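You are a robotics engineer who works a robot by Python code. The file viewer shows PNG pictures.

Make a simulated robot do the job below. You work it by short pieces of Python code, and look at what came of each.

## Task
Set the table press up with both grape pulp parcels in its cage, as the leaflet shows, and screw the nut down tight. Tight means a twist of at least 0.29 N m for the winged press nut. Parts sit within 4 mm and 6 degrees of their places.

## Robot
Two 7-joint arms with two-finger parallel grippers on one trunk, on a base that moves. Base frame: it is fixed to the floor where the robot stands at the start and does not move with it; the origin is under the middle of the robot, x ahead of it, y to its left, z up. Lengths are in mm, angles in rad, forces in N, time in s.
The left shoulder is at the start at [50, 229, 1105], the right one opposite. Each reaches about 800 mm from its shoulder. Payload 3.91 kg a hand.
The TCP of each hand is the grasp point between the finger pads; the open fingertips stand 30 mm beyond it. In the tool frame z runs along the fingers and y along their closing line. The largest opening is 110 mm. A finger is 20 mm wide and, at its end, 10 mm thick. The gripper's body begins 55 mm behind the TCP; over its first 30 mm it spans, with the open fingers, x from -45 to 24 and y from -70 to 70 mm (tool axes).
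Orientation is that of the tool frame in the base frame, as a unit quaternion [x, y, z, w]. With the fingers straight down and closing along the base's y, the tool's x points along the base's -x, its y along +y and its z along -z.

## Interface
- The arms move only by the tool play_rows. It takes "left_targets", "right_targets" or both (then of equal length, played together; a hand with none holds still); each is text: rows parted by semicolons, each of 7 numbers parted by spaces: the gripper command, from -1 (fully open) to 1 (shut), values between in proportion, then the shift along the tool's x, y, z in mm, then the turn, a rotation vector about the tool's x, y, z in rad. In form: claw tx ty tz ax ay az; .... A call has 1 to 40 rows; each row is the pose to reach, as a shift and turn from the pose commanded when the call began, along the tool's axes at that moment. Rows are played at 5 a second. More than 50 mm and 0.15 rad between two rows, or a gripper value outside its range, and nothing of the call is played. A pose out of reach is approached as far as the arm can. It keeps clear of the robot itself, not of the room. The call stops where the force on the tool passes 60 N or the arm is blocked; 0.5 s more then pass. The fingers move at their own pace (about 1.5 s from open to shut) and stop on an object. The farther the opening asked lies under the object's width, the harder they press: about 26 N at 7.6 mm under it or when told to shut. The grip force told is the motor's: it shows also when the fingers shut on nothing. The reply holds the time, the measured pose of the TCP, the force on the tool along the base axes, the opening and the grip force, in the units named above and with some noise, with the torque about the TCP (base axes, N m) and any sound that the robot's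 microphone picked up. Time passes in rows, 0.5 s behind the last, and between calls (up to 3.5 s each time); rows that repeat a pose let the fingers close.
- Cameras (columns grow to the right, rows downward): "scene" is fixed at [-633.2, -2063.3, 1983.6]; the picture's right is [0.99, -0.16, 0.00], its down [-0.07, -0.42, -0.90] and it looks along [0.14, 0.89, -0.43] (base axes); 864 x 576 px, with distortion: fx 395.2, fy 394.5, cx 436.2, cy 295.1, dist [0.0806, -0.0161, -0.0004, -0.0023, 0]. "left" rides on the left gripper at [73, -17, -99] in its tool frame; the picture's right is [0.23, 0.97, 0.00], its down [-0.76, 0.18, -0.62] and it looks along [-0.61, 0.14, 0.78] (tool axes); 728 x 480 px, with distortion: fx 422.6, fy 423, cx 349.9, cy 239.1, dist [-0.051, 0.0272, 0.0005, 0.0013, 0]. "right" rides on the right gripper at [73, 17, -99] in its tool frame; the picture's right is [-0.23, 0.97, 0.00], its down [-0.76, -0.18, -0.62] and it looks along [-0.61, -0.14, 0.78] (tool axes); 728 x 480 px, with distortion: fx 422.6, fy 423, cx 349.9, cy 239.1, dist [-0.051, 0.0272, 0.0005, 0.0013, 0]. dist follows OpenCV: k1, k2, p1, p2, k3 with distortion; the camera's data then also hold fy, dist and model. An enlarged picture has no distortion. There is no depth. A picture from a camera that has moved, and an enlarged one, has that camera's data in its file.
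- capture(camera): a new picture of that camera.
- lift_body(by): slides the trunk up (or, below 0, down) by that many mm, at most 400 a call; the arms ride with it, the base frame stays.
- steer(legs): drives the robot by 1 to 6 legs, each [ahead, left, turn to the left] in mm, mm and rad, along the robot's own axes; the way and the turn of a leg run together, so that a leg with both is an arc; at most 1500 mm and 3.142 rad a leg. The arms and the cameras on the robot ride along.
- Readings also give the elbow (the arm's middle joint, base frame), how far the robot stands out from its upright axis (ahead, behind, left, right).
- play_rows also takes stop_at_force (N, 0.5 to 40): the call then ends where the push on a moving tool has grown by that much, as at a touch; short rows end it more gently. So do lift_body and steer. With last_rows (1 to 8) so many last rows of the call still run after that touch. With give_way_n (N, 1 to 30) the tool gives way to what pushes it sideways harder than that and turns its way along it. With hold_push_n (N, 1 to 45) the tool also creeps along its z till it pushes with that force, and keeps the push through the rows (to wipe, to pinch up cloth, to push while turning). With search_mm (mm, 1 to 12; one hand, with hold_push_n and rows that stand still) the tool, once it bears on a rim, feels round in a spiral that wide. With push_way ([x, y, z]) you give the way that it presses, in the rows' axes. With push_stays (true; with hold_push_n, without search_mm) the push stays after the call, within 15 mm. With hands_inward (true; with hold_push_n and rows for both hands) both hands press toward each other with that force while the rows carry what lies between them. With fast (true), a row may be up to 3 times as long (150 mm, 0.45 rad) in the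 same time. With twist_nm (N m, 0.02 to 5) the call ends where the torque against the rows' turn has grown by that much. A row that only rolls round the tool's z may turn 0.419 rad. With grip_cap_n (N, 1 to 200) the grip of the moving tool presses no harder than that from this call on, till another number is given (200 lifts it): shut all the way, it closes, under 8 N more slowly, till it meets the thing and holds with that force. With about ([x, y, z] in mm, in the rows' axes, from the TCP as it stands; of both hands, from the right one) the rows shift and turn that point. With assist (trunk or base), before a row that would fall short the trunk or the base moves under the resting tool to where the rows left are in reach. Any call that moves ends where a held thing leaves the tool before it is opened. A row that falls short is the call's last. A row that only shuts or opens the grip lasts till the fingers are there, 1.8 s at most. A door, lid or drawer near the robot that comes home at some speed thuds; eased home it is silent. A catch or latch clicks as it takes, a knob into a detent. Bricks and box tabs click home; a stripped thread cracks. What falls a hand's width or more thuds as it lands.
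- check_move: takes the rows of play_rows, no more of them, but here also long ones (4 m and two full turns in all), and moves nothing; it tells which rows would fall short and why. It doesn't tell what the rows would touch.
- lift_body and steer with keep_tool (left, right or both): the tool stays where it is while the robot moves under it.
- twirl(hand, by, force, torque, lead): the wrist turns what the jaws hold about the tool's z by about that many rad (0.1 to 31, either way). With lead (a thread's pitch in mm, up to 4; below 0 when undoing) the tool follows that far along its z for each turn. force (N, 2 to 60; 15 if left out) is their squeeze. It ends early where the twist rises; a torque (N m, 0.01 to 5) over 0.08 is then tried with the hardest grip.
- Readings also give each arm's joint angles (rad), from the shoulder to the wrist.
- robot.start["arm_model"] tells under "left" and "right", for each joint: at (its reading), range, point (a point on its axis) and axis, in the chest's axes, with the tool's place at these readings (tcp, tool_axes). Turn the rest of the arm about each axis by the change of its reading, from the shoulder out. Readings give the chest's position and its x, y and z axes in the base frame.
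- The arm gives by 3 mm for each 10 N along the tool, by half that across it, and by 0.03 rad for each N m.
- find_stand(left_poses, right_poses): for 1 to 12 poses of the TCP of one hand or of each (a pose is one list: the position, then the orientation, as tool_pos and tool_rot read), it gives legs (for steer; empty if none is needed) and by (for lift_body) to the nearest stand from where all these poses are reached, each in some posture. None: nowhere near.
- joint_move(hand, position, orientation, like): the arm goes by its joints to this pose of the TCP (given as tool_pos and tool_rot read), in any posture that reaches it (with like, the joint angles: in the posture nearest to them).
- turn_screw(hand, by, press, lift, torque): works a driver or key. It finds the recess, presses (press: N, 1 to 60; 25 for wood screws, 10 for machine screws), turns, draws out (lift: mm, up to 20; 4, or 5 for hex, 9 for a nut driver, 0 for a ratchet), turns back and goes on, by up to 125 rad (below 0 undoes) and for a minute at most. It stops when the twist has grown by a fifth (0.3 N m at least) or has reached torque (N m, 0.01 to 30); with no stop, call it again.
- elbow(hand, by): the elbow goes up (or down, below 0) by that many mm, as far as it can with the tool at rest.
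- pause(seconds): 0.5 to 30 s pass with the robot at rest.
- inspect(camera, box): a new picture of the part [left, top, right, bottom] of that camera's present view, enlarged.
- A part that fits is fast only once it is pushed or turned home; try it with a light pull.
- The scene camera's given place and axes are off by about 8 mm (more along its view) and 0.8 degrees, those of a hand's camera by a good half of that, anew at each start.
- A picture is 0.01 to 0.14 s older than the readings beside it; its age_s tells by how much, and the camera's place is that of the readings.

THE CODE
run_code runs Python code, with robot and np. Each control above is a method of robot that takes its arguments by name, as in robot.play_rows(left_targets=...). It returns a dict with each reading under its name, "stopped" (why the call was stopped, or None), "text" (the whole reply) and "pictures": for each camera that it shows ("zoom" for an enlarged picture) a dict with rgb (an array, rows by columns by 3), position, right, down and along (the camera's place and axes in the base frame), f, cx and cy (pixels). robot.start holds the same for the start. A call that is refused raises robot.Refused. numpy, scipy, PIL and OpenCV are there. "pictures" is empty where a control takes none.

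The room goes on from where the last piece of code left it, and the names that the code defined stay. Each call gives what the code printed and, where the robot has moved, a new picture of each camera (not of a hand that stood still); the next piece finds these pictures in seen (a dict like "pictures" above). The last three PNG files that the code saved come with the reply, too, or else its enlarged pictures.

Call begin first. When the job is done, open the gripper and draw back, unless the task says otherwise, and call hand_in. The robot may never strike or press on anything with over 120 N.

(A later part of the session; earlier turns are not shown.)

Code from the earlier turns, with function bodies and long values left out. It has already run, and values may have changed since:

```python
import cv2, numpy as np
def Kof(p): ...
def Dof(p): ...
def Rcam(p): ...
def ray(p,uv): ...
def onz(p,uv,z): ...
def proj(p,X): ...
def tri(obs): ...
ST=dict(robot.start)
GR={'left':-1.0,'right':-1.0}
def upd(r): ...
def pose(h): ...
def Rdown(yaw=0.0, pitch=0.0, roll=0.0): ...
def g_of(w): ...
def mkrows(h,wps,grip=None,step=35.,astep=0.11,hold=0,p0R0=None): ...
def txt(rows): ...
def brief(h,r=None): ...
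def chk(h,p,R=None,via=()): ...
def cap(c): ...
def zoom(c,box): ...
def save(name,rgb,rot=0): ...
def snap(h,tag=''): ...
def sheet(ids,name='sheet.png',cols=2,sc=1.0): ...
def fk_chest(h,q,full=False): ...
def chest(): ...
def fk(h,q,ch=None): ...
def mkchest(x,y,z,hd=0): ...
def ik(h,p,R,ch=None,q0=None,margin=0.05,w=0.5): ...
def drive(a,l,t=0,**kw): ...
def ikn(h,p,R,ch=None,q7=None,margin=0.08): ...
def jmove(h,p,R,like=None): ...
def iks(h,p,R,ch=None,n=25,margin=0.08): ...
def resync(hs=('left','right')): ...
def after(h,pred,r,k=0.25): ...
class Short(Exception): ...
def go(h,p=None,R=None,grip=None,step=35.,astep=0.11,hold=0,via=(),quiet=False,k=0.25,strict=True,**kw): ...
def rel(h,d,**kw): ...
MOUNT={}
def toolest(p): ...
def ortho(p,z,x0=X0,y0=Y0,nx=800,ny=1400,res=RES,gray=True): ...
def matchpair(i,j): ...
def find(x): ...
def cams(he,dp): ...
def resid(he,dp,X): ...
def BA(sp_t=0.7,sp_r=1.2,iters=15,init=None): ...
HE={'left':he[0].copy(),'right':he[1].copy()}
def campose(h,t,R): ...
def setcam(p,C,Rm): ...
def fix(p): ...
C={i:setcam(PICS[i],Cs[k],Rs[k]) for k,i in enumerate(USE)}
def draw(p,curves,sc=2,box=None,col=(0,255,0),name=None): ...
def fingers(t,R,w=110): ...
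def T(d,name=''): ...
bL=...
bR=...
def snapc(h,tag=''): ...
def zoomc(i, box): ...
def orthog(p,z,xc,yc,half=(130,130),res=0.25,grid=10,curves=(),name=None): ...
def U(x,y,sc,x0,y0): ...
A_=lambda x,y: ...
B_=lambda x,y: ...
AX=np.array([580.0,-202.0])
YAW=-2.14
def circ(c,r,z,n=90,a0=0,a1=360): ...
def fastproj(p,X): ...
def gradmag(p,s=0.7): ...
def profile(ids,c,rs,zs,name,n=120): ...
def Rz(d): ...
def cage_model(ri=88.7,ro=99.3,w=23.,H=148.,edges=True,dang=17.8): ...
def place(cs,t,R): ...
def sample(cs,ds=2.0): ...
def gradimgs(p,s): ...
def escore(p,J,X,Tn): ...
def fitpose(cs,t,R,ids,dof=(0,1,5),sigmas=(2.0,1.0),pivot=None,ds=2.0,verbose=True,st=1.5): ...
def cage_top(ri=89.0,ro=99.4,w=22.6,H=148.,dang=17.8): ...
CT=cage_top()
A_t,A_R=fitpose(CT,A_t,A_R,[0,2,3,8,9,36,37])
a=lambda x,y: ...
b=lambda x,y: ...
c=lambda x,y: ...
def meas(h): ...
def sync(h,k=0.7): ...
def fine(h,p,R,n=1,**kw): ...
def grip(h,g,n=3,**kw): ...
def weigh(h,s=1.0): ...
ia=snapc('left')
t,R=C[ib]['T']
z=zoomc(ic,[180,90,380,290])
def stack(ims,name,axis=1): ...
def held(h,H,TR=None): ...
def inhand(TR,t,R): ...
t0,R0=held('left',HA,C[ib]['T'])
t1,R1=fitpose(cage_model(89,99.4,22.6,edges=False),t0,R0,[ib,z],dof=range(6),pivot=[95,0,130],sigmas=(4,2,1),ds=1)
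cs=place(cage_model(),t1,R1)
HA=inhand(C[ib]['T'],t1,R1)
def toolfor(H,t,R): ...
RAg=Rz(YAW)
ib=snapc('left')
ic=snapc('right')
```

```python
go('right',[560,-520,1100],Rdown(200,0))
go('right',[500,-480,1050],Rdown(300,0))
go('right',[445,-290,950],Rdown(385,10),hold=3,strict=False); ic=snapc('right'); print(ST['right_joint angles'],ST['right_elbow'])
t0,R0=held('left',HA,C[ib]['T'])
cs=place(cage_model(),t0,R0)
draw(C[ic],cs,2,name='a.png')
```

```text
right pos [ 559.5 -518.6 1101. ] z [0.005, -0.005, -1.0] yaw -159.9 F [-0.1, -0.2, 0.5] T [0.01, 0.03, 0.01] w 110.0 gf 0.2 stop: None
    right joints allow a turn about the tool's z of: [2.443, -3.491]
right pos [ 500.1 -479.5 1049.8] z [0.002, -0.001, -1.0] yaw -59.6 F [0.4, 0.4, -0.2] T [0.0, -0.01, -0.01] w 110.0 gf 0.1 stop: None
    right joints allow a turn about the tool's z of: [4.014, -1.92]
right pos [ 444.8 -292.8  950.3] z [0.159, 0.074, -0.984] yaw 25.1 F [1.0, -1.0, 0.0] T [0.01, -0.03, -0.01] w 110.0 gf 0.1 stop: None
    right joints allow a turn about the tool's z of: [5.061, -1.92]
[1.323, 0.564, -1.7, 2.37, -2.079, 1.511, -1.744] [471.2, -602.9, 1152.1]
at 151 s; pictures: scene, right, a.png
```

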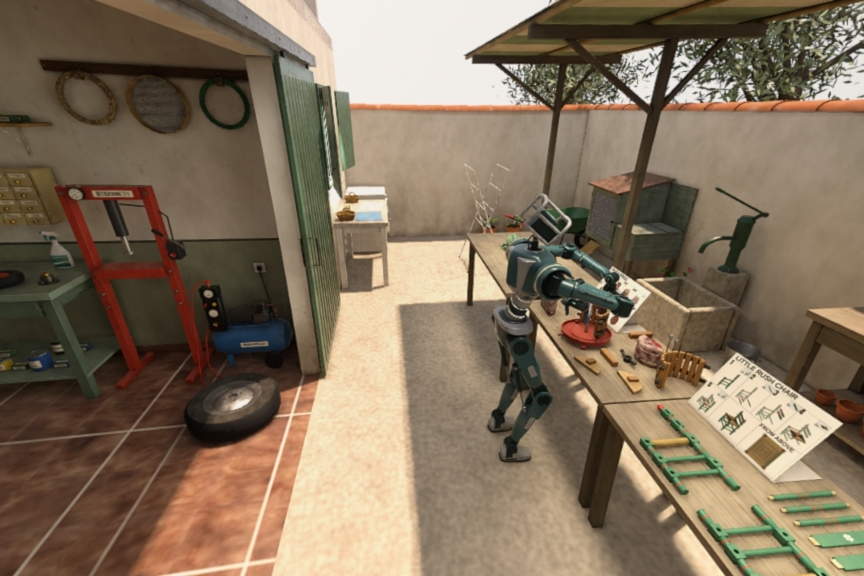

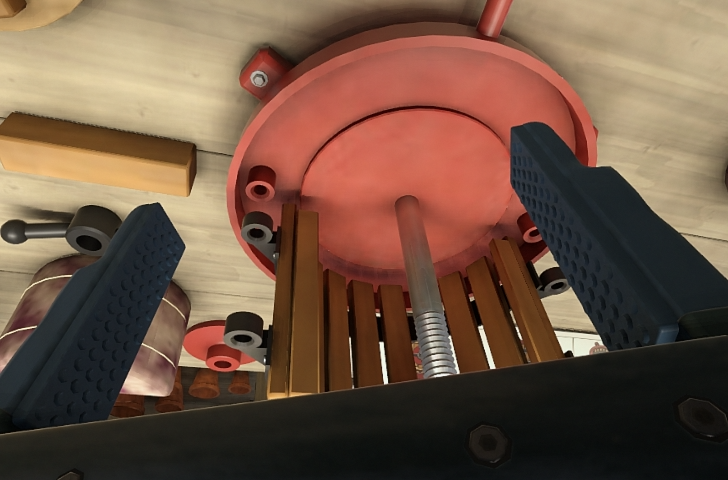

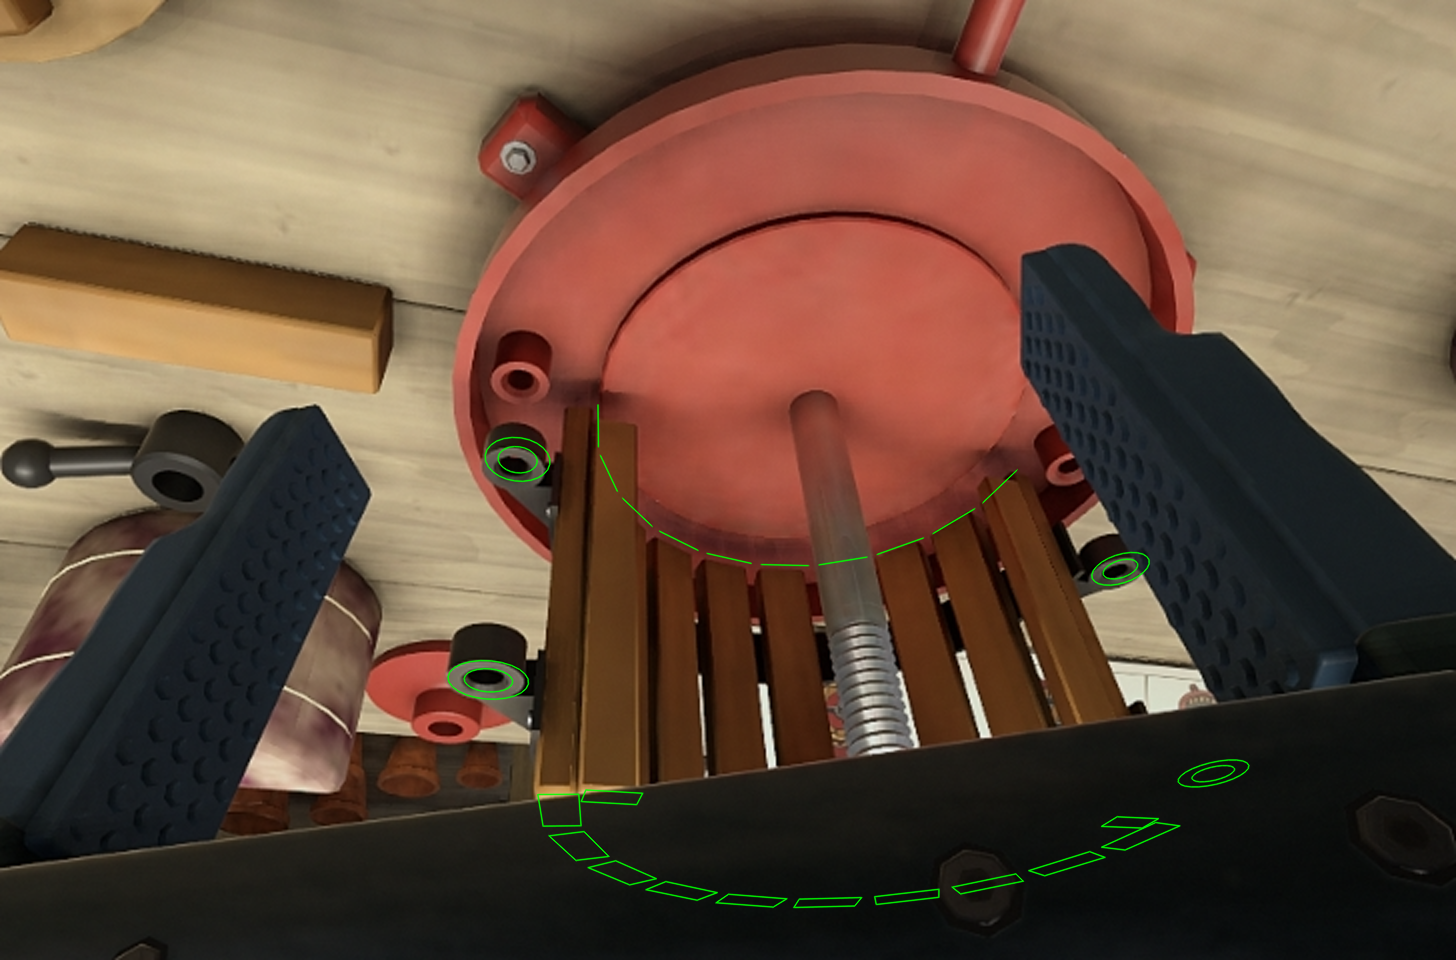

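```python
def where(h,H,name=''):
    t,R=held(h,H); print(name,'part at',np.round(t,1),'rpy',np.round(R.as_euler('xyz',degrees=True),2)); return t,R
fine('left',*toolfor(HA,[580.3,-202,780],RAg),step=3,stop_at_force=4)
where('left',HA)
r=go('left',*toolfor(HA,[580.3,-202,767],RAg),step=1.2,stop_at_force=3)
where('left',HA); weigh('left')
```

```text
left at [ 676.4 -203.4  917.5] err [ 1.   0.6 -0.2] rot err deg [-0.25  0.18  0.38] F [0.1, 0.4, -6.3] w 14.4 None
 part at [ 580.8 -202.6  780.1] rpy [-0.25  0.17 -1.76]
left pos [ 675.5 -204.2  910.9] z [0.017, -0.0, -1.0] yaw 89.4 F [-0.7, -0.4, -4.6] T [0.08, -0.13, 0.01] w 14.4 gf 25.6 stop: stopped in row 8 (left hand): the force on the tool changed by as much as was asked; the commanded pose now lies on the row's line, as far along as the tool got
    left joints allow a turn about the tool's z of: [2.443, -3.491] | stopped in row 8 (left hand): the force on the tool changed by as much as was asked; the commanded pose now lies on the row's line, as far along as the tool got
 part at [ 579.6 -203.1  773.8] rpy [-0.17  0.33 -1.72]
left mean F [-0.39, -0.03, -5.3] T [0.09, -0.13, 0.04]
at 155 s; pictures: scene, left
```

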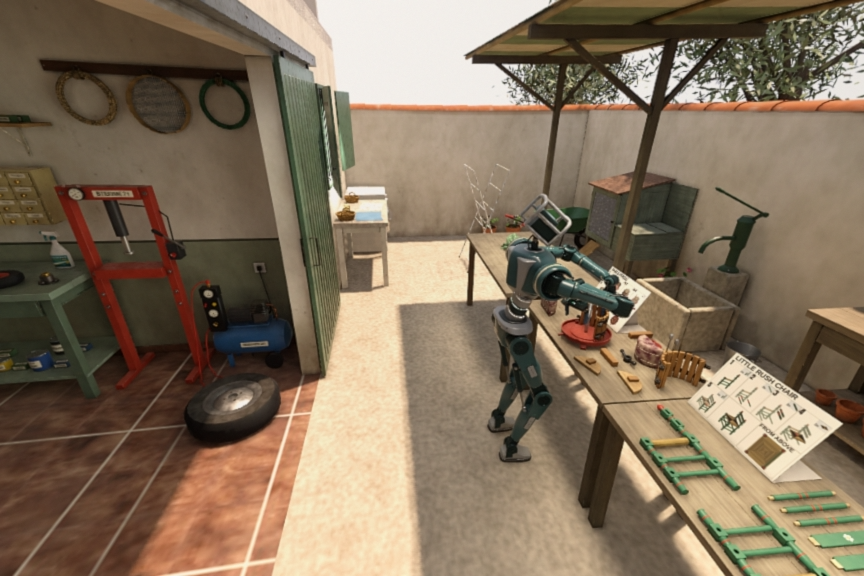

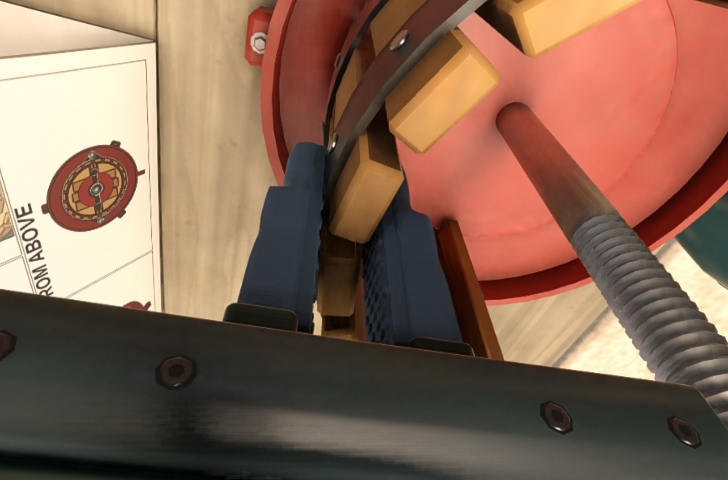

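```python
ic=snapc('right'); ib=snapc('left')
z1=zoomc(ic,[230,140,350,250]); z2=zoomc(ic,[450,180,580,300])
t0,R0=held('left',HA,C[ib]['T'])
BASE=[circ(AX,85.3,775.5),circ(AX,133.7,791),circ(AX,140,791),circ(bL,10.5,785.5,25),circ(bR,10.5,785.5,25)]
cs=place(cage_model(),t0,R0)+BASE
stack([draw(C[z1],cs,1),draw(C[z2],cs,1)],'a.png')
stack([draw(C[z1],[],1),draw(C[z2],[],1)],'b.png')
```

```text
at 155 s; pictures: a.png, b.png
```

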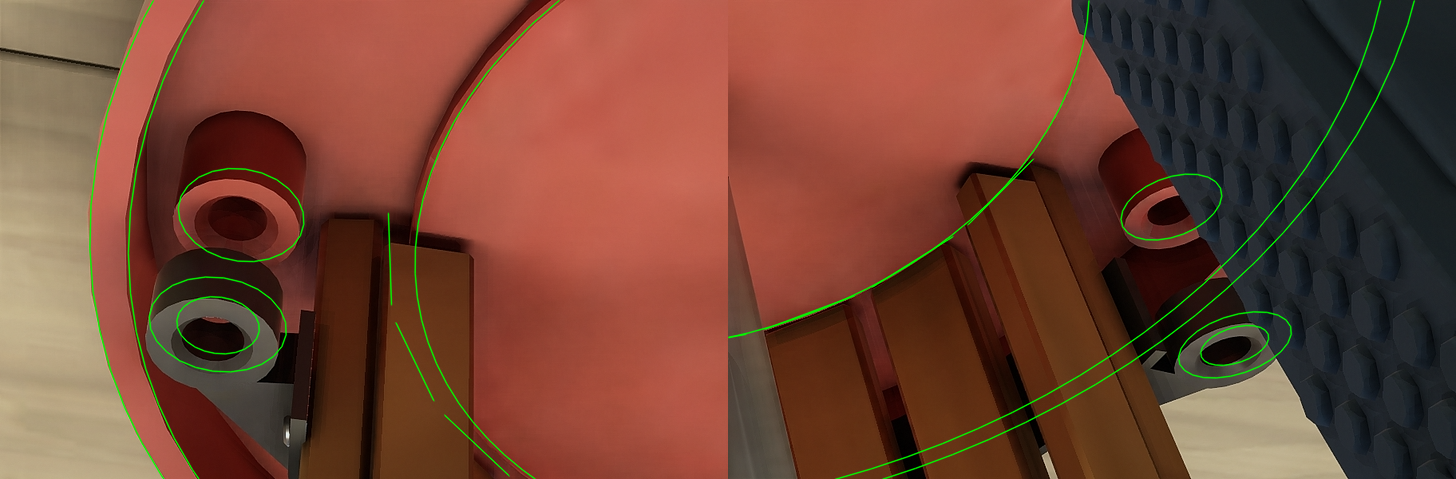

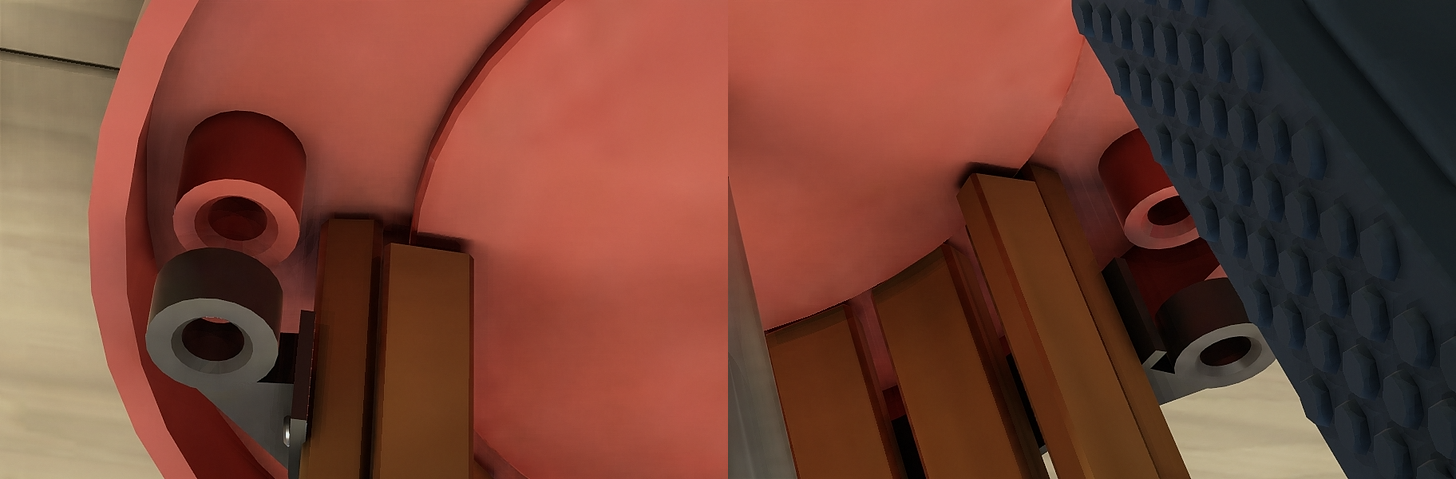

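```python
rel('left',[0.7,1.8,0.5],hold=2); where('left',HA); weigh('left')
r=rel('left',[0,0,-7],step=0.8,stop_at_force=4)
where('left',HA); weigh('left')
ic=snapc('right'); z1=zoomc(ic,[230,140,350,250]); z2=zoomc(ic,[450,180,580,300])
stack([draw(C[z1],[],1),draw(C[z2],[],1)],'b.png')
```

```text
left pos [ 675.  -202.8  912.7] z [0.018, -0.002, -1.0] yaw 89.4 F [-1.0, -0.1, -6.1] T [0.0, -0.22, 0.01] w 14.4 gf 25.8 stop: None
    left joints allow a turn about the tool's z of: [2.443, -3.491]
 part at [ 579.9 -201.7  774.9] rpy [-0.32  0.21 -1.73]
left mean F [-0.04, 0.13, -5.91] T [-0.02, -0.24, -0.05]
left pos [ 678.1 -202.   910.3] z [0.016, 0.004, -1.0] yaw 89.3 F [-0.1, 0.7, -4.8] T [0.12, -0.03, 0.05] w 14.4 gf 26.1 stop: stopped in row 6 (left hand): the force on the tool changed by as much as was asked; the commanded pose now lies on the row's line, as far along as the tool got
    left joints allow a turn about the tool's z of: [2.443, -3.491] | stopped in row 6 (left hand): the force on the tool changed by as much as was asked; the commanded pose now lies on the row's line, as far along as the tool got
 part at [ 581.5 -201.   773.7] rpy [-0.06  0.49 -1.64]
left mean F [-0.41, 0.16, -4.93] T [0.15, -0.05, 0.04]
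at 160 s; pictures: scene, b.png
```

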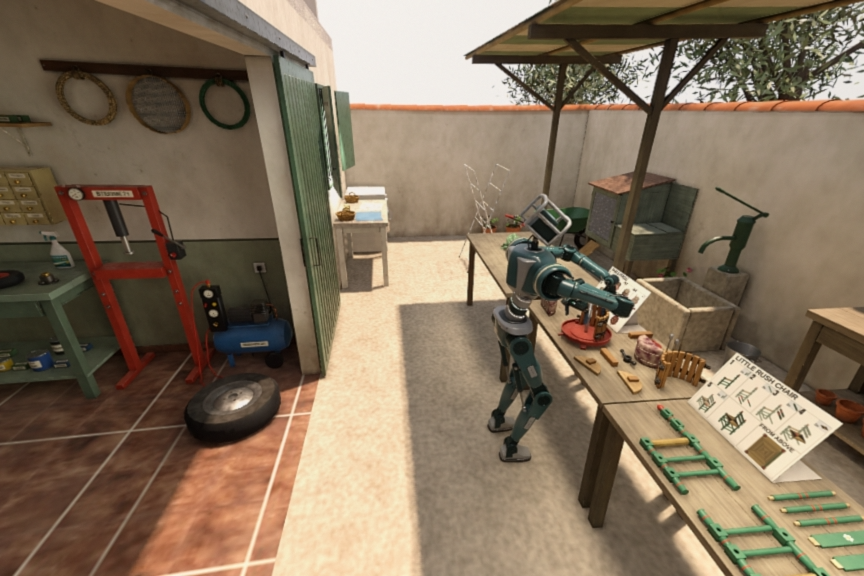

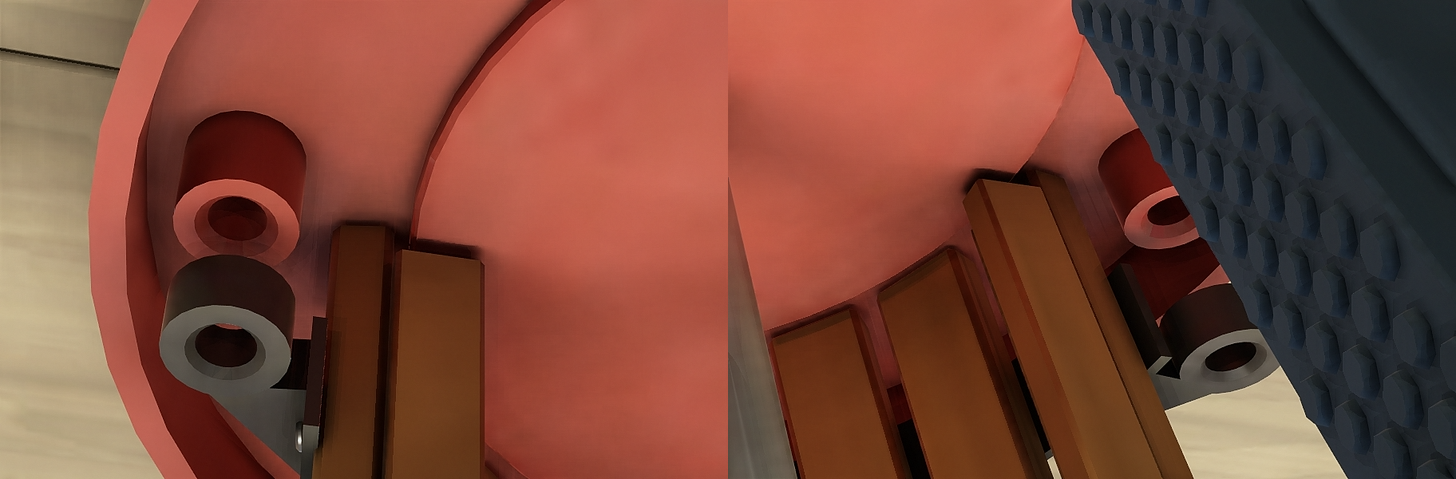

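```python
for i in range(6):
    rel('left',[0,0,-0.7],hold=2,quiet=True,k=0); F=weigh('left',0.6); where('left',HA)
    if F[2]>-0.5: break
ic=snapc('right'); z1=zoomc(ic,[230,140,350,250]); z2=zoomc(ic,[330,230,460,320])
stack([draw(C[z1],[],1),draw(C[z2],[],1)],'b.png')
```

```text
left mean F [0.75, -0.25, -3.28] T [0.02, -0.09, 0.0]
 part at [ 581.7 -200.7  773.5] rpy [-0.02  0.43 -1.74]
left mean F [0.63, -0.41, -3.17] T [0.1, -0.11, -0.02]
 part at [ 581.7 -200.8  773.4] rpy [-0.07  0.4  -1.74]
left mean F [1.86, 0.81, 0.09] T [0.09, 0.04, -0.03]
 part at [ 580.2 -201.6  773.8] rpy [-0.1   0.63 -1.88]
at 164 s; pictures: scene, b.png
```

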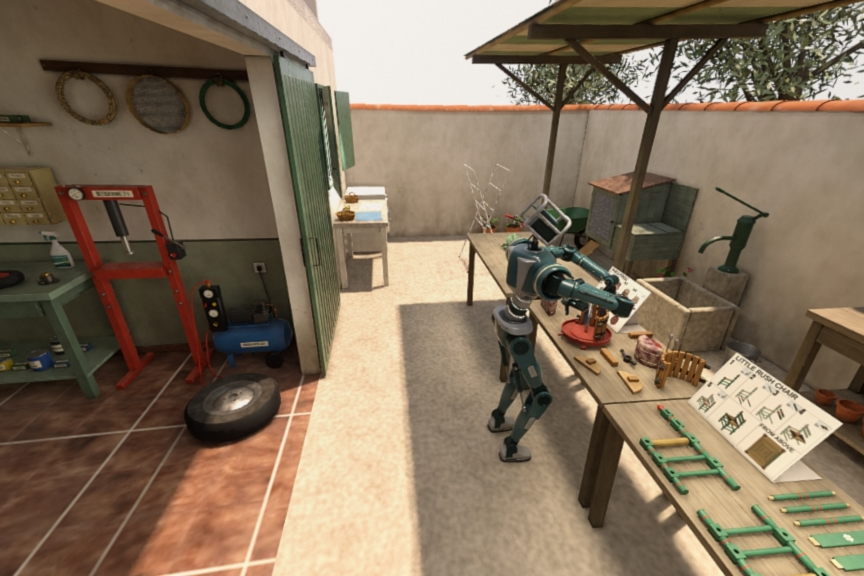

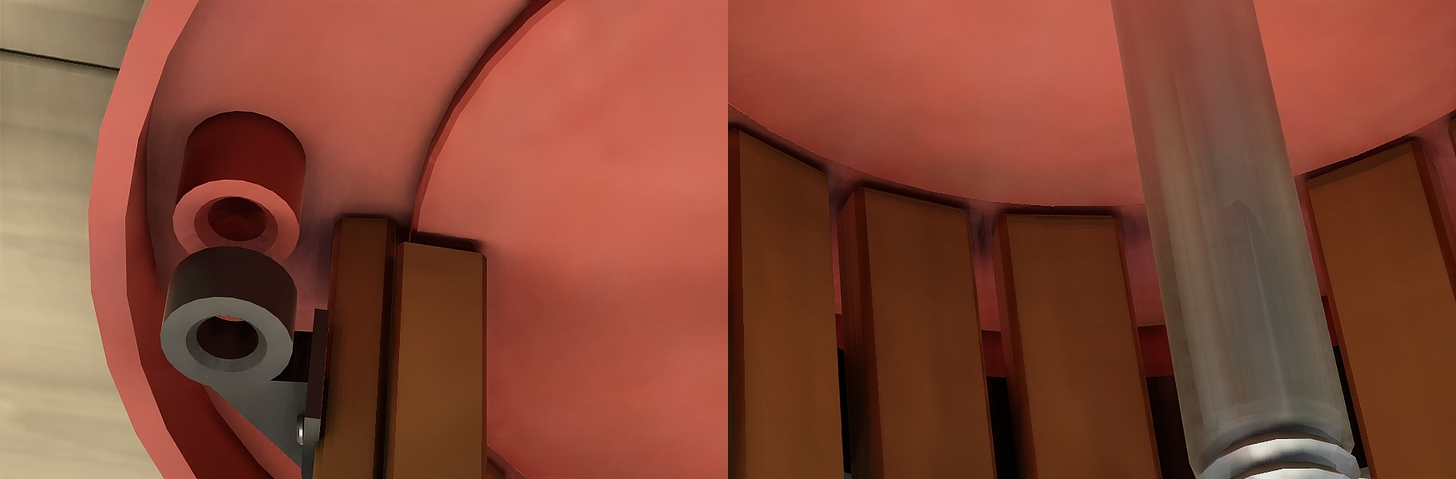

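```python
print(meas('left')[0])
grip('left',g_of(36),n=4)
rel('left',[0,0,60],step=10,stop_at_force=5)
go('left',[685,-205,1060],None,step=25)
go('right',[470,-480,1050],Rdown(330,0))
go('left',[600,-130,1090],Rdown(75,-20),grip=-1,hold=3); j1=snapc('left')
go('left',[600,-40,1070],Rdown(70,-25),hold=3); j2=snapc('left')
sheet([j1,j2])
```

```text
[ 676.84 -202.93  910.49]
left pos [ 675.9 -202.7  911.1] z [0.011, 0.003, -1.0] yaw 89.2 F [0.5, -0.1, 0.1] T [0.0, 0.01, -0.02] w 36.2 gf 0.0 stop: None
    left joints allow a turn about the tool's z of: [2.443, -3.491]
left pos [ 676.  -202.   967.9] z [0.023, -0.0, -1.0] yaw 89.2 F [-0.4, 0.5, 0.7] T [0.0, 0.02, 0.0] w 36.2 gf 0.1 stop: None
    left joints allow a turn about the tool's z of: [2.443, -3.491]
left pos [ 681.6 -205.3 1058.1] z [0.023, -0.0, -1.0] yaw 89.2 F [-0.3, -0.4, 0.2] T [0.04, -0.01, -0.02] w 36.2 gf 0.0 stop: None
    left joints allow a turn about the tool's z of: [2.443, -3.84]
right pos [ 471.3 -483.1 1050.7] z [-0.003, 0.005, -1.0] yaw -30.1 F [0.1, 0.5, 1.2] T [0.01, 0.01, 0.02] w 110.0 gf 0.0 stop: None
    right joints allow a turn about the tool's z of: [4.363, -1.396]
left pos [ 599.2 -129.6 1090.7] z [-0.085, -0.333, -0.939] yaw 75.0 F [0.2, 0.4, -0.2] T [0.02, 0.02, 0.02] w 109.6 gf 0.0 stop: None
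    left joints allow a turn about the tool's z of: [2.269, -4.189]
left pos [ 599.1  -40.2 1070.4] z [-0.149, -0.4, -0.904] yaw 70.0 F [-0.5, -0.8, 0.2] T [-0.01, 0.01, 0.01] w 109.6 gf 0.1 stop: None
    left joints allow a turn about the tool's z of: [1.92, -4.538]
at 175 s; pictures: scene, right, left, sheet.png
```

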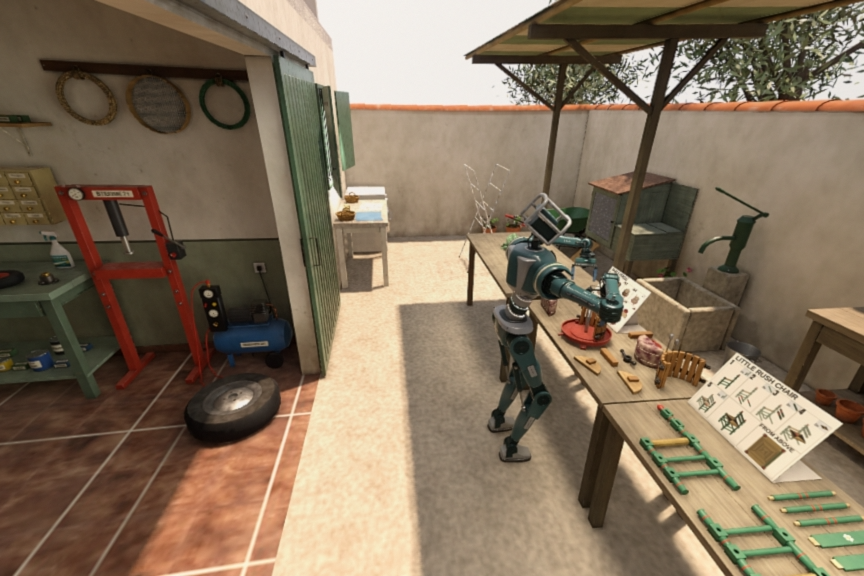

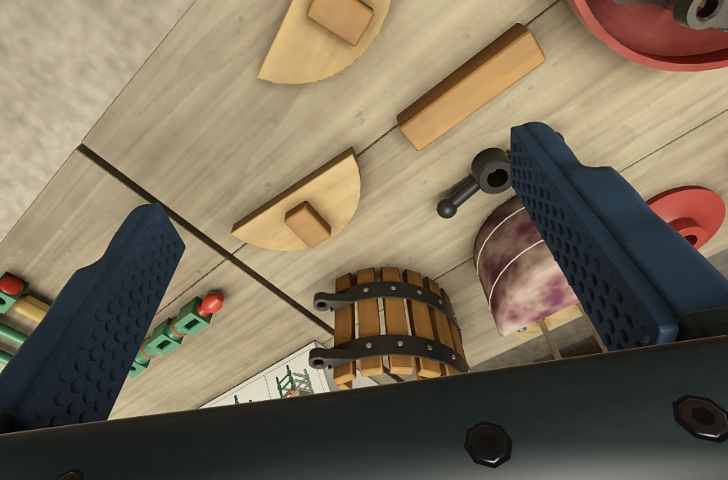

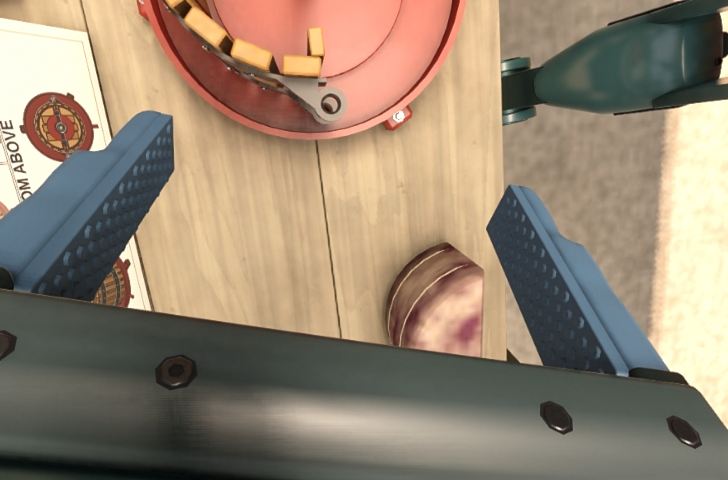

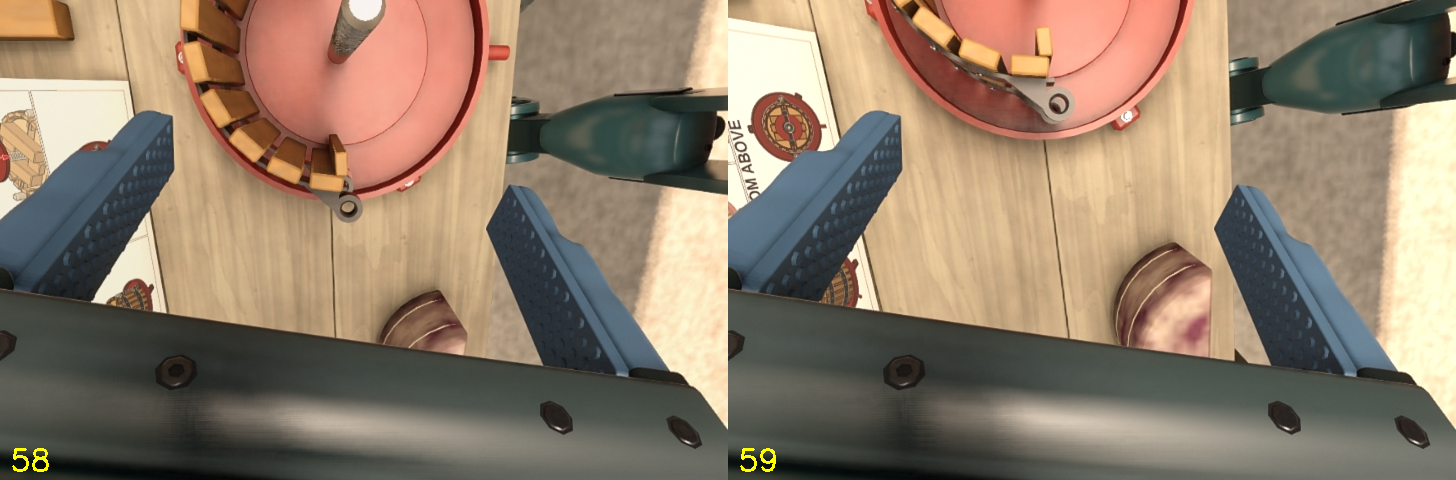

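```python
def camto(h,c,R):
    mt,mR=MOUNT[h]; return np.array(c,float)-R.apply(mt+HE[h][:3])
Rl=Rdown(90,-22); print(camto('left',[584.5,-86,1150],Rl))
fine('left',camto('left',[584.5,-86,1150],Rl),Rl,n=2); j3=snapc('left'); print(C[j3]['position'])
u,v=proj(C[j3],[584.5,-86,850])[0]; z3=zoomc(j3,[u-60,v-40,u+60,v+40])
FZ=771.0
tA,RA_=fitpose(CT,np.array([580.5,-202,FZ]),Rz(YAW),[j1,j2,j3])
BASE0=[circ((0,0),85.3,775.5),circ((0,0),133.7,791),circ((0,0),140,791)]
fitpose(BASE0,np.array([580.,-202,0]),Rz(YAW),[j1,j2,j3],dof=(0,1))
draw(C[z3],[circ(bL,5,788.5,25)],1,name='a.png')
```

```text
[ 569.78  -56.21 1035.4 ]
left at [ 569.7  -55.9 1035.1] err [-0.1  0.3 -0.3] rot err deg [ 0.01 -0.09 -0.08] F [-0.3, 0.0, -0.5] w 109.6 None
[ 584.17  -85.74 1149.72]
fit t [ 582.5 -200.2  771. ] rpy [ 0.    0.   -1.74] score 0.271
fit t [ 580.3 -201.5    0. ] rpy [ 0.    0.   -2.14] score 0.298
at 177 s; pictures: scene, left, a.png
```

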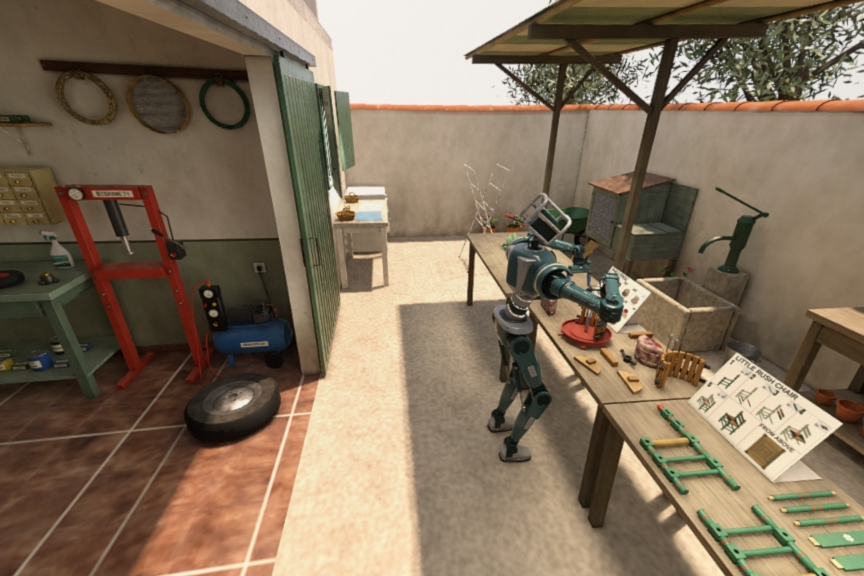

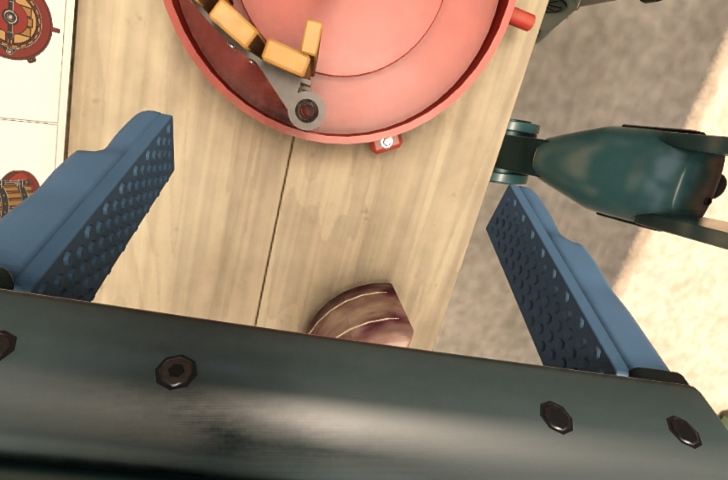

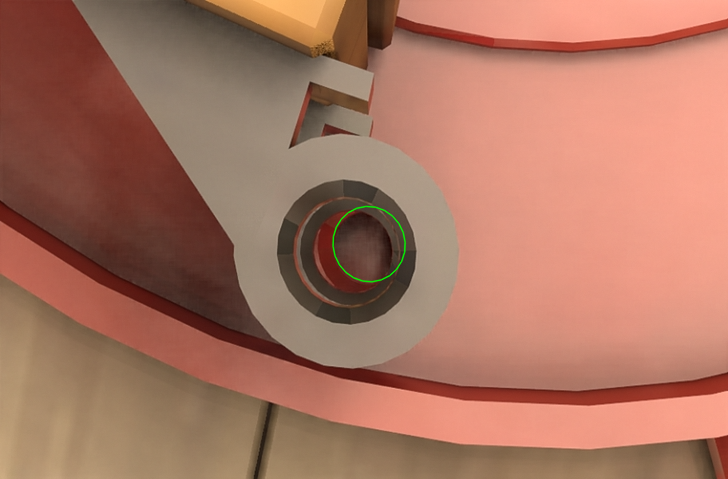

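```python
go('left',[660,-130,1080],Rdown(88,0),grip=g_of(36))
gp=tA+RA_.apply([95,0,138]); Rg=Rdown(90-1.74,1*0)
go('left',[gp[0],gp[1],1075],Rg)
fine('left',gp+[0,0,50],Rg,step=20)
fine('left',gp,Rg,step=10,stop_at_force=5)
Rr=Rdown(-90,-20)
go('right',camto('right',[575.9,-317.8,1170],Rr)+[0,-40,0],Rr)
fine('right',camto('right',[575.9,-317.8,1170],Rr),Rr,n=2); k1=snapc('right'); print(C[k1]['position'])
u,v=proj(C[k1],[575.9,-317.8,850])[0]; BX=[u-60,v-40,u+60,v+40]; z=zoomc(k1,BX)
draw(C[z],[circ(bR,5,788.5,25)],1,name='a.png')
```

```text
left pos [ 656.5 -130.9 1079.4] z [0.003, 0.003, -1.0] yaw 87.9 F [-0.5, 0.3, 0.2] T [0.03, -0.02, 0.0] w 36.0 gf 0.1 stop: None
    left joints allow a turn about the tool's z of: [2.443, -3.491]
left pos [ 676.3 -203.  1075.4] z [0.0, 0.003, -1.0] yaw 87.9 F [-0.3, -1.0, -0.3] T [0.0, -0.06, -0.02] w 36.0 gf 0.1 stop: None
    left joints allow a turn about the tool's z of: [2.443, -3.491]
left at [ 678.1 -204.1  959.1] err [ 0.6 -0.9  0.1] rot err deg [ 0.06 -0.09  0.  ] F [0.1, -0.1, 0.4] w 36.0 None
left at [ 675.9 -201.8  907. ] err [-1.5  1.3 -2. ] rot err deg [ 0.11 -0.18  0.15] F [-0.7, 0.5, -0.2] w 36.0 None
right pos [ 555.3 -393.6 1066. ] z [0.001, 0.343, -0.939] yaw -90.3 F [0.3, -0.2, -0.3] T [-0.02, 0.0, 0.01] w 110.0 gf 0.0 stop: None
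    right joints allow a turn about the tool's z of: [3.491, -2.443]
right at [ 555.6 -353.6 1064.4] err [ 0.7 -0.5 -0.6] rot err deg [-0.03  0.11  0.37] F [-0.3, -0.1, -0.2] w 110.0 None
[ 576.55 -318.07 1169.29]
at 188 s; pictures: scene, right, left, a.png
```

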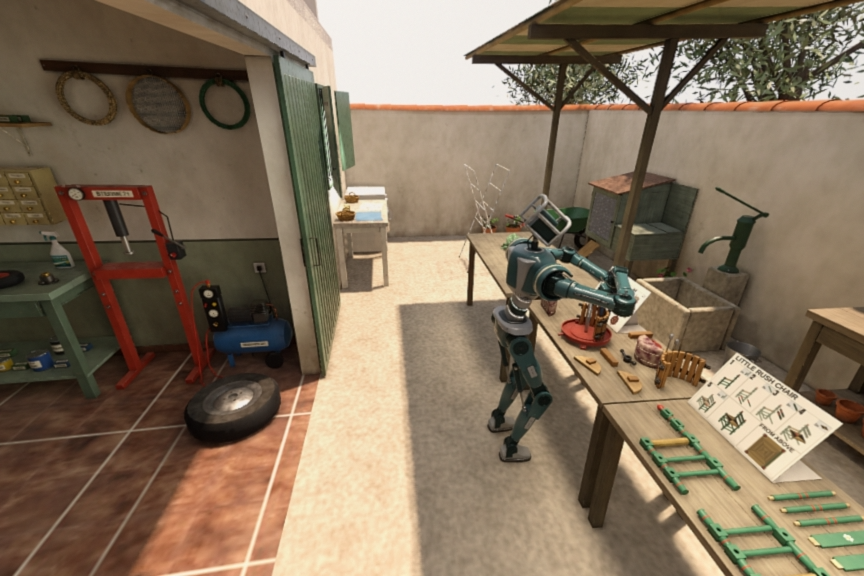

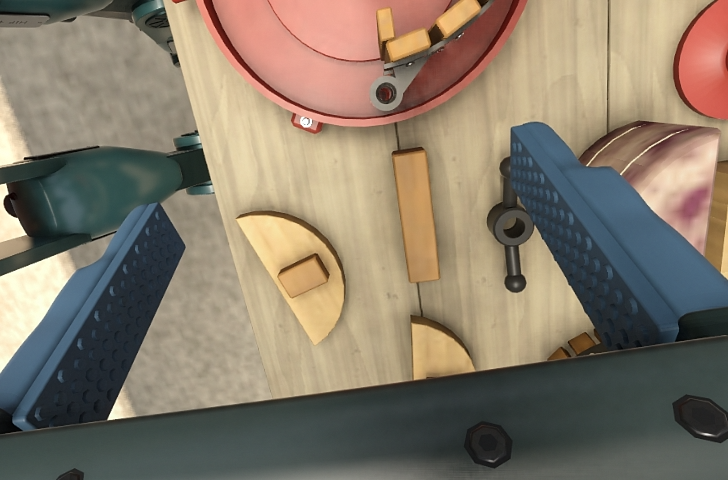

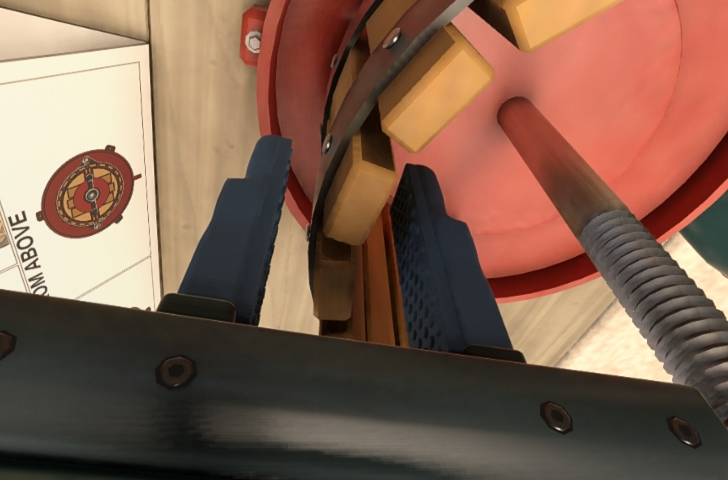

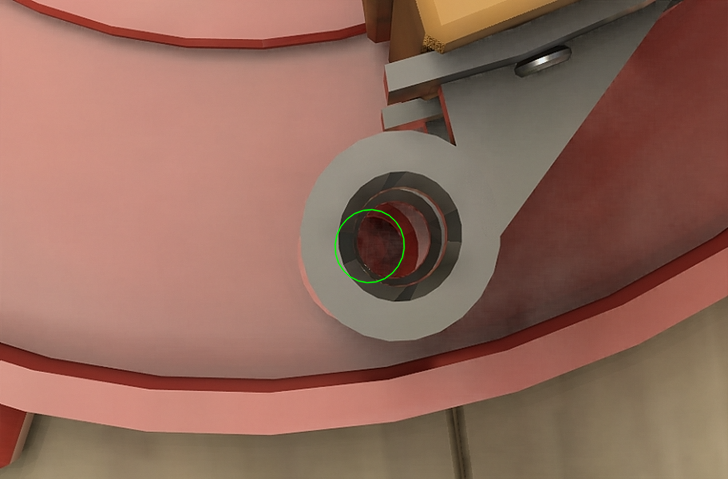

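```python
LUG=[circ((0,0),10.8,0,37),circ((0,0),6.6,0,37)]
def lugfit(zi,c0,z):
    t,_=fitpose(LUG,np.array([c0[0],c0[1],z]),Rz(0),[zi],dof=(0,1),sigmas=(10,5,2),ds=1,verbose=False,st=0.3); return t
def obsR(z=893.):
    zi=zoomc(k1,BX); t=lugfit(zi,bR+[1.5,0.5,0],z); print('lug-boss',np.round(t[:2]-bR[:2],1)); return zi,t
obsR()
grip('left',g_of(20)); grip('left',1.0); obsR()
sync('left'); rel('left',[0,0,3],step=1,hold=2,k=0); obsR(895)
zi,t=obsR(895)
draw(C[zi],[circ(bR,5,788.5,25)]+place(LUG,t,Rz(0)),1,name='a.png')
```

```text
lug-boss [3.5 0.3]
left pos [ 675.9 -201.9  907.7] z [0.003, 0.003, -1.0] yaw 88.5 F [-0.6, -0.1, 0.0] T [0.0, 0.02, -0.01] w 20.0 gf 0.1 stop: None
    left joints allow a turn about the tool's z of: [2.443, -3.491]
left pos [ 675.9 -202.1  907.7] z [0.0, 0.003, -1.0] yaw 88.5 F [1.0, -1.2, 0.1] T [0.07, 0.15, 0.1] w 14.4 gf 25.7 stop: None
    left joints allow a turn about the tool's z of: [2.443, -3.491]
lug-boss [0.4 2. ]
left pos [ 676.2 -203.5  909.7] z [0.01, 0.001, -1.0] yaw 88.4 F [-0.4, -0.3, -6.0] T [0.01, -0.23, 0.03] w 14.4 gf 26.2 stop: None
    left joints allow a turn about the tool's z of: [2.443, -3.491]
lug-boss [0.8 2.2]
lug-boss [0.8 2.2]
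at 191 s; pictures: scene, left, a.png
```

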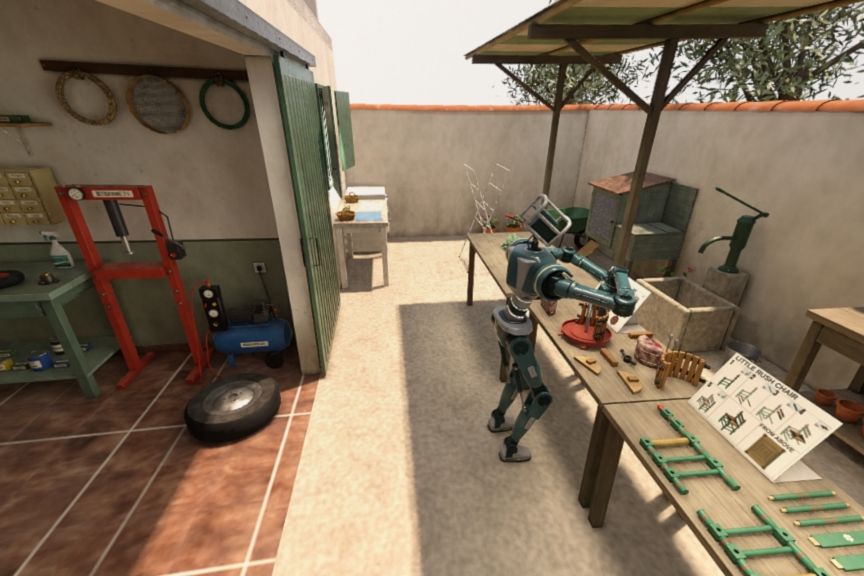

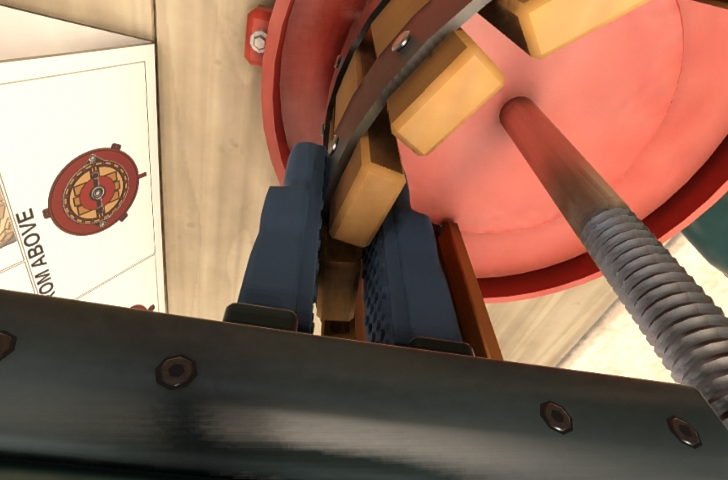

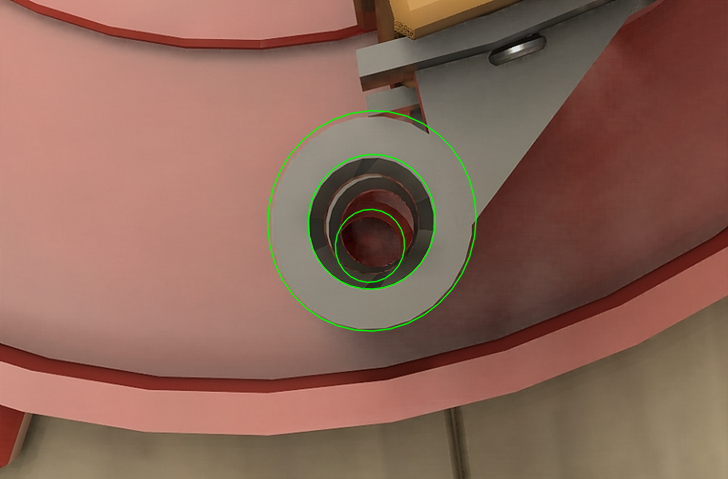

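```python
rel('left',[-0.3,-1.8,0],hold=2,k=0); obsR(895)
for i in range(8):
    rel('left',[0,0,-0.8],hold=2,quiet=True,k=0); F=weigh('left',0.6)
    if F[2]>-1.0: break
obsR()
grip('left',g_of(34),n=4); zi,t=obsR()
draw(C[zi],[circ(bR,5,788.5,25)]+place(LUG,t,Rz(0)),1,name='a.png')
```

```text
left pos [ 677.6 -205.2  909.5] z [0.01, 0.001, -1.0] yaw 88.4 F [0.3, -0.1, -6.7] T [0.02, -0.26, -0.02] w 14.4 gf 26.7 stop: None
    left joints allow a turn about the tool's z of: [2.443, -3.491]
lug-boss [ 1. -1.]
left mean F [-0.02, -0.39, -5.89] T [0.03, -0.25, -0.01]
left mean F [-0.1, 0.03, -6.59] T [0.0, -0.26, 0.03]
left mean F [0.4, -0.1, -4.15] T [-0.02, -0.09, -0.02]
left mean F [0.38, 0.2, -3.75] T [-0.02, 0.05, -0.01]
left mean F [0.77, -0.11, -0.28] T [-0.03, 0.08, -0.03]
lug-boss [0.9 0.6]
left pos [ 675.3 -205.3  907.8] z [-0.001, 0.001, -1.0] yaw 88.4 F [0.5, 0.3, -0.6] T [-0.05, -0.01, 0.0] w 34.5 gf 0.0 stop: None
    left joints allow a turn about the tool's z of: [2.443, -3.491]
lug-boss [1.  0.6]
at 200 s; pictures: scene, left, a.png
```

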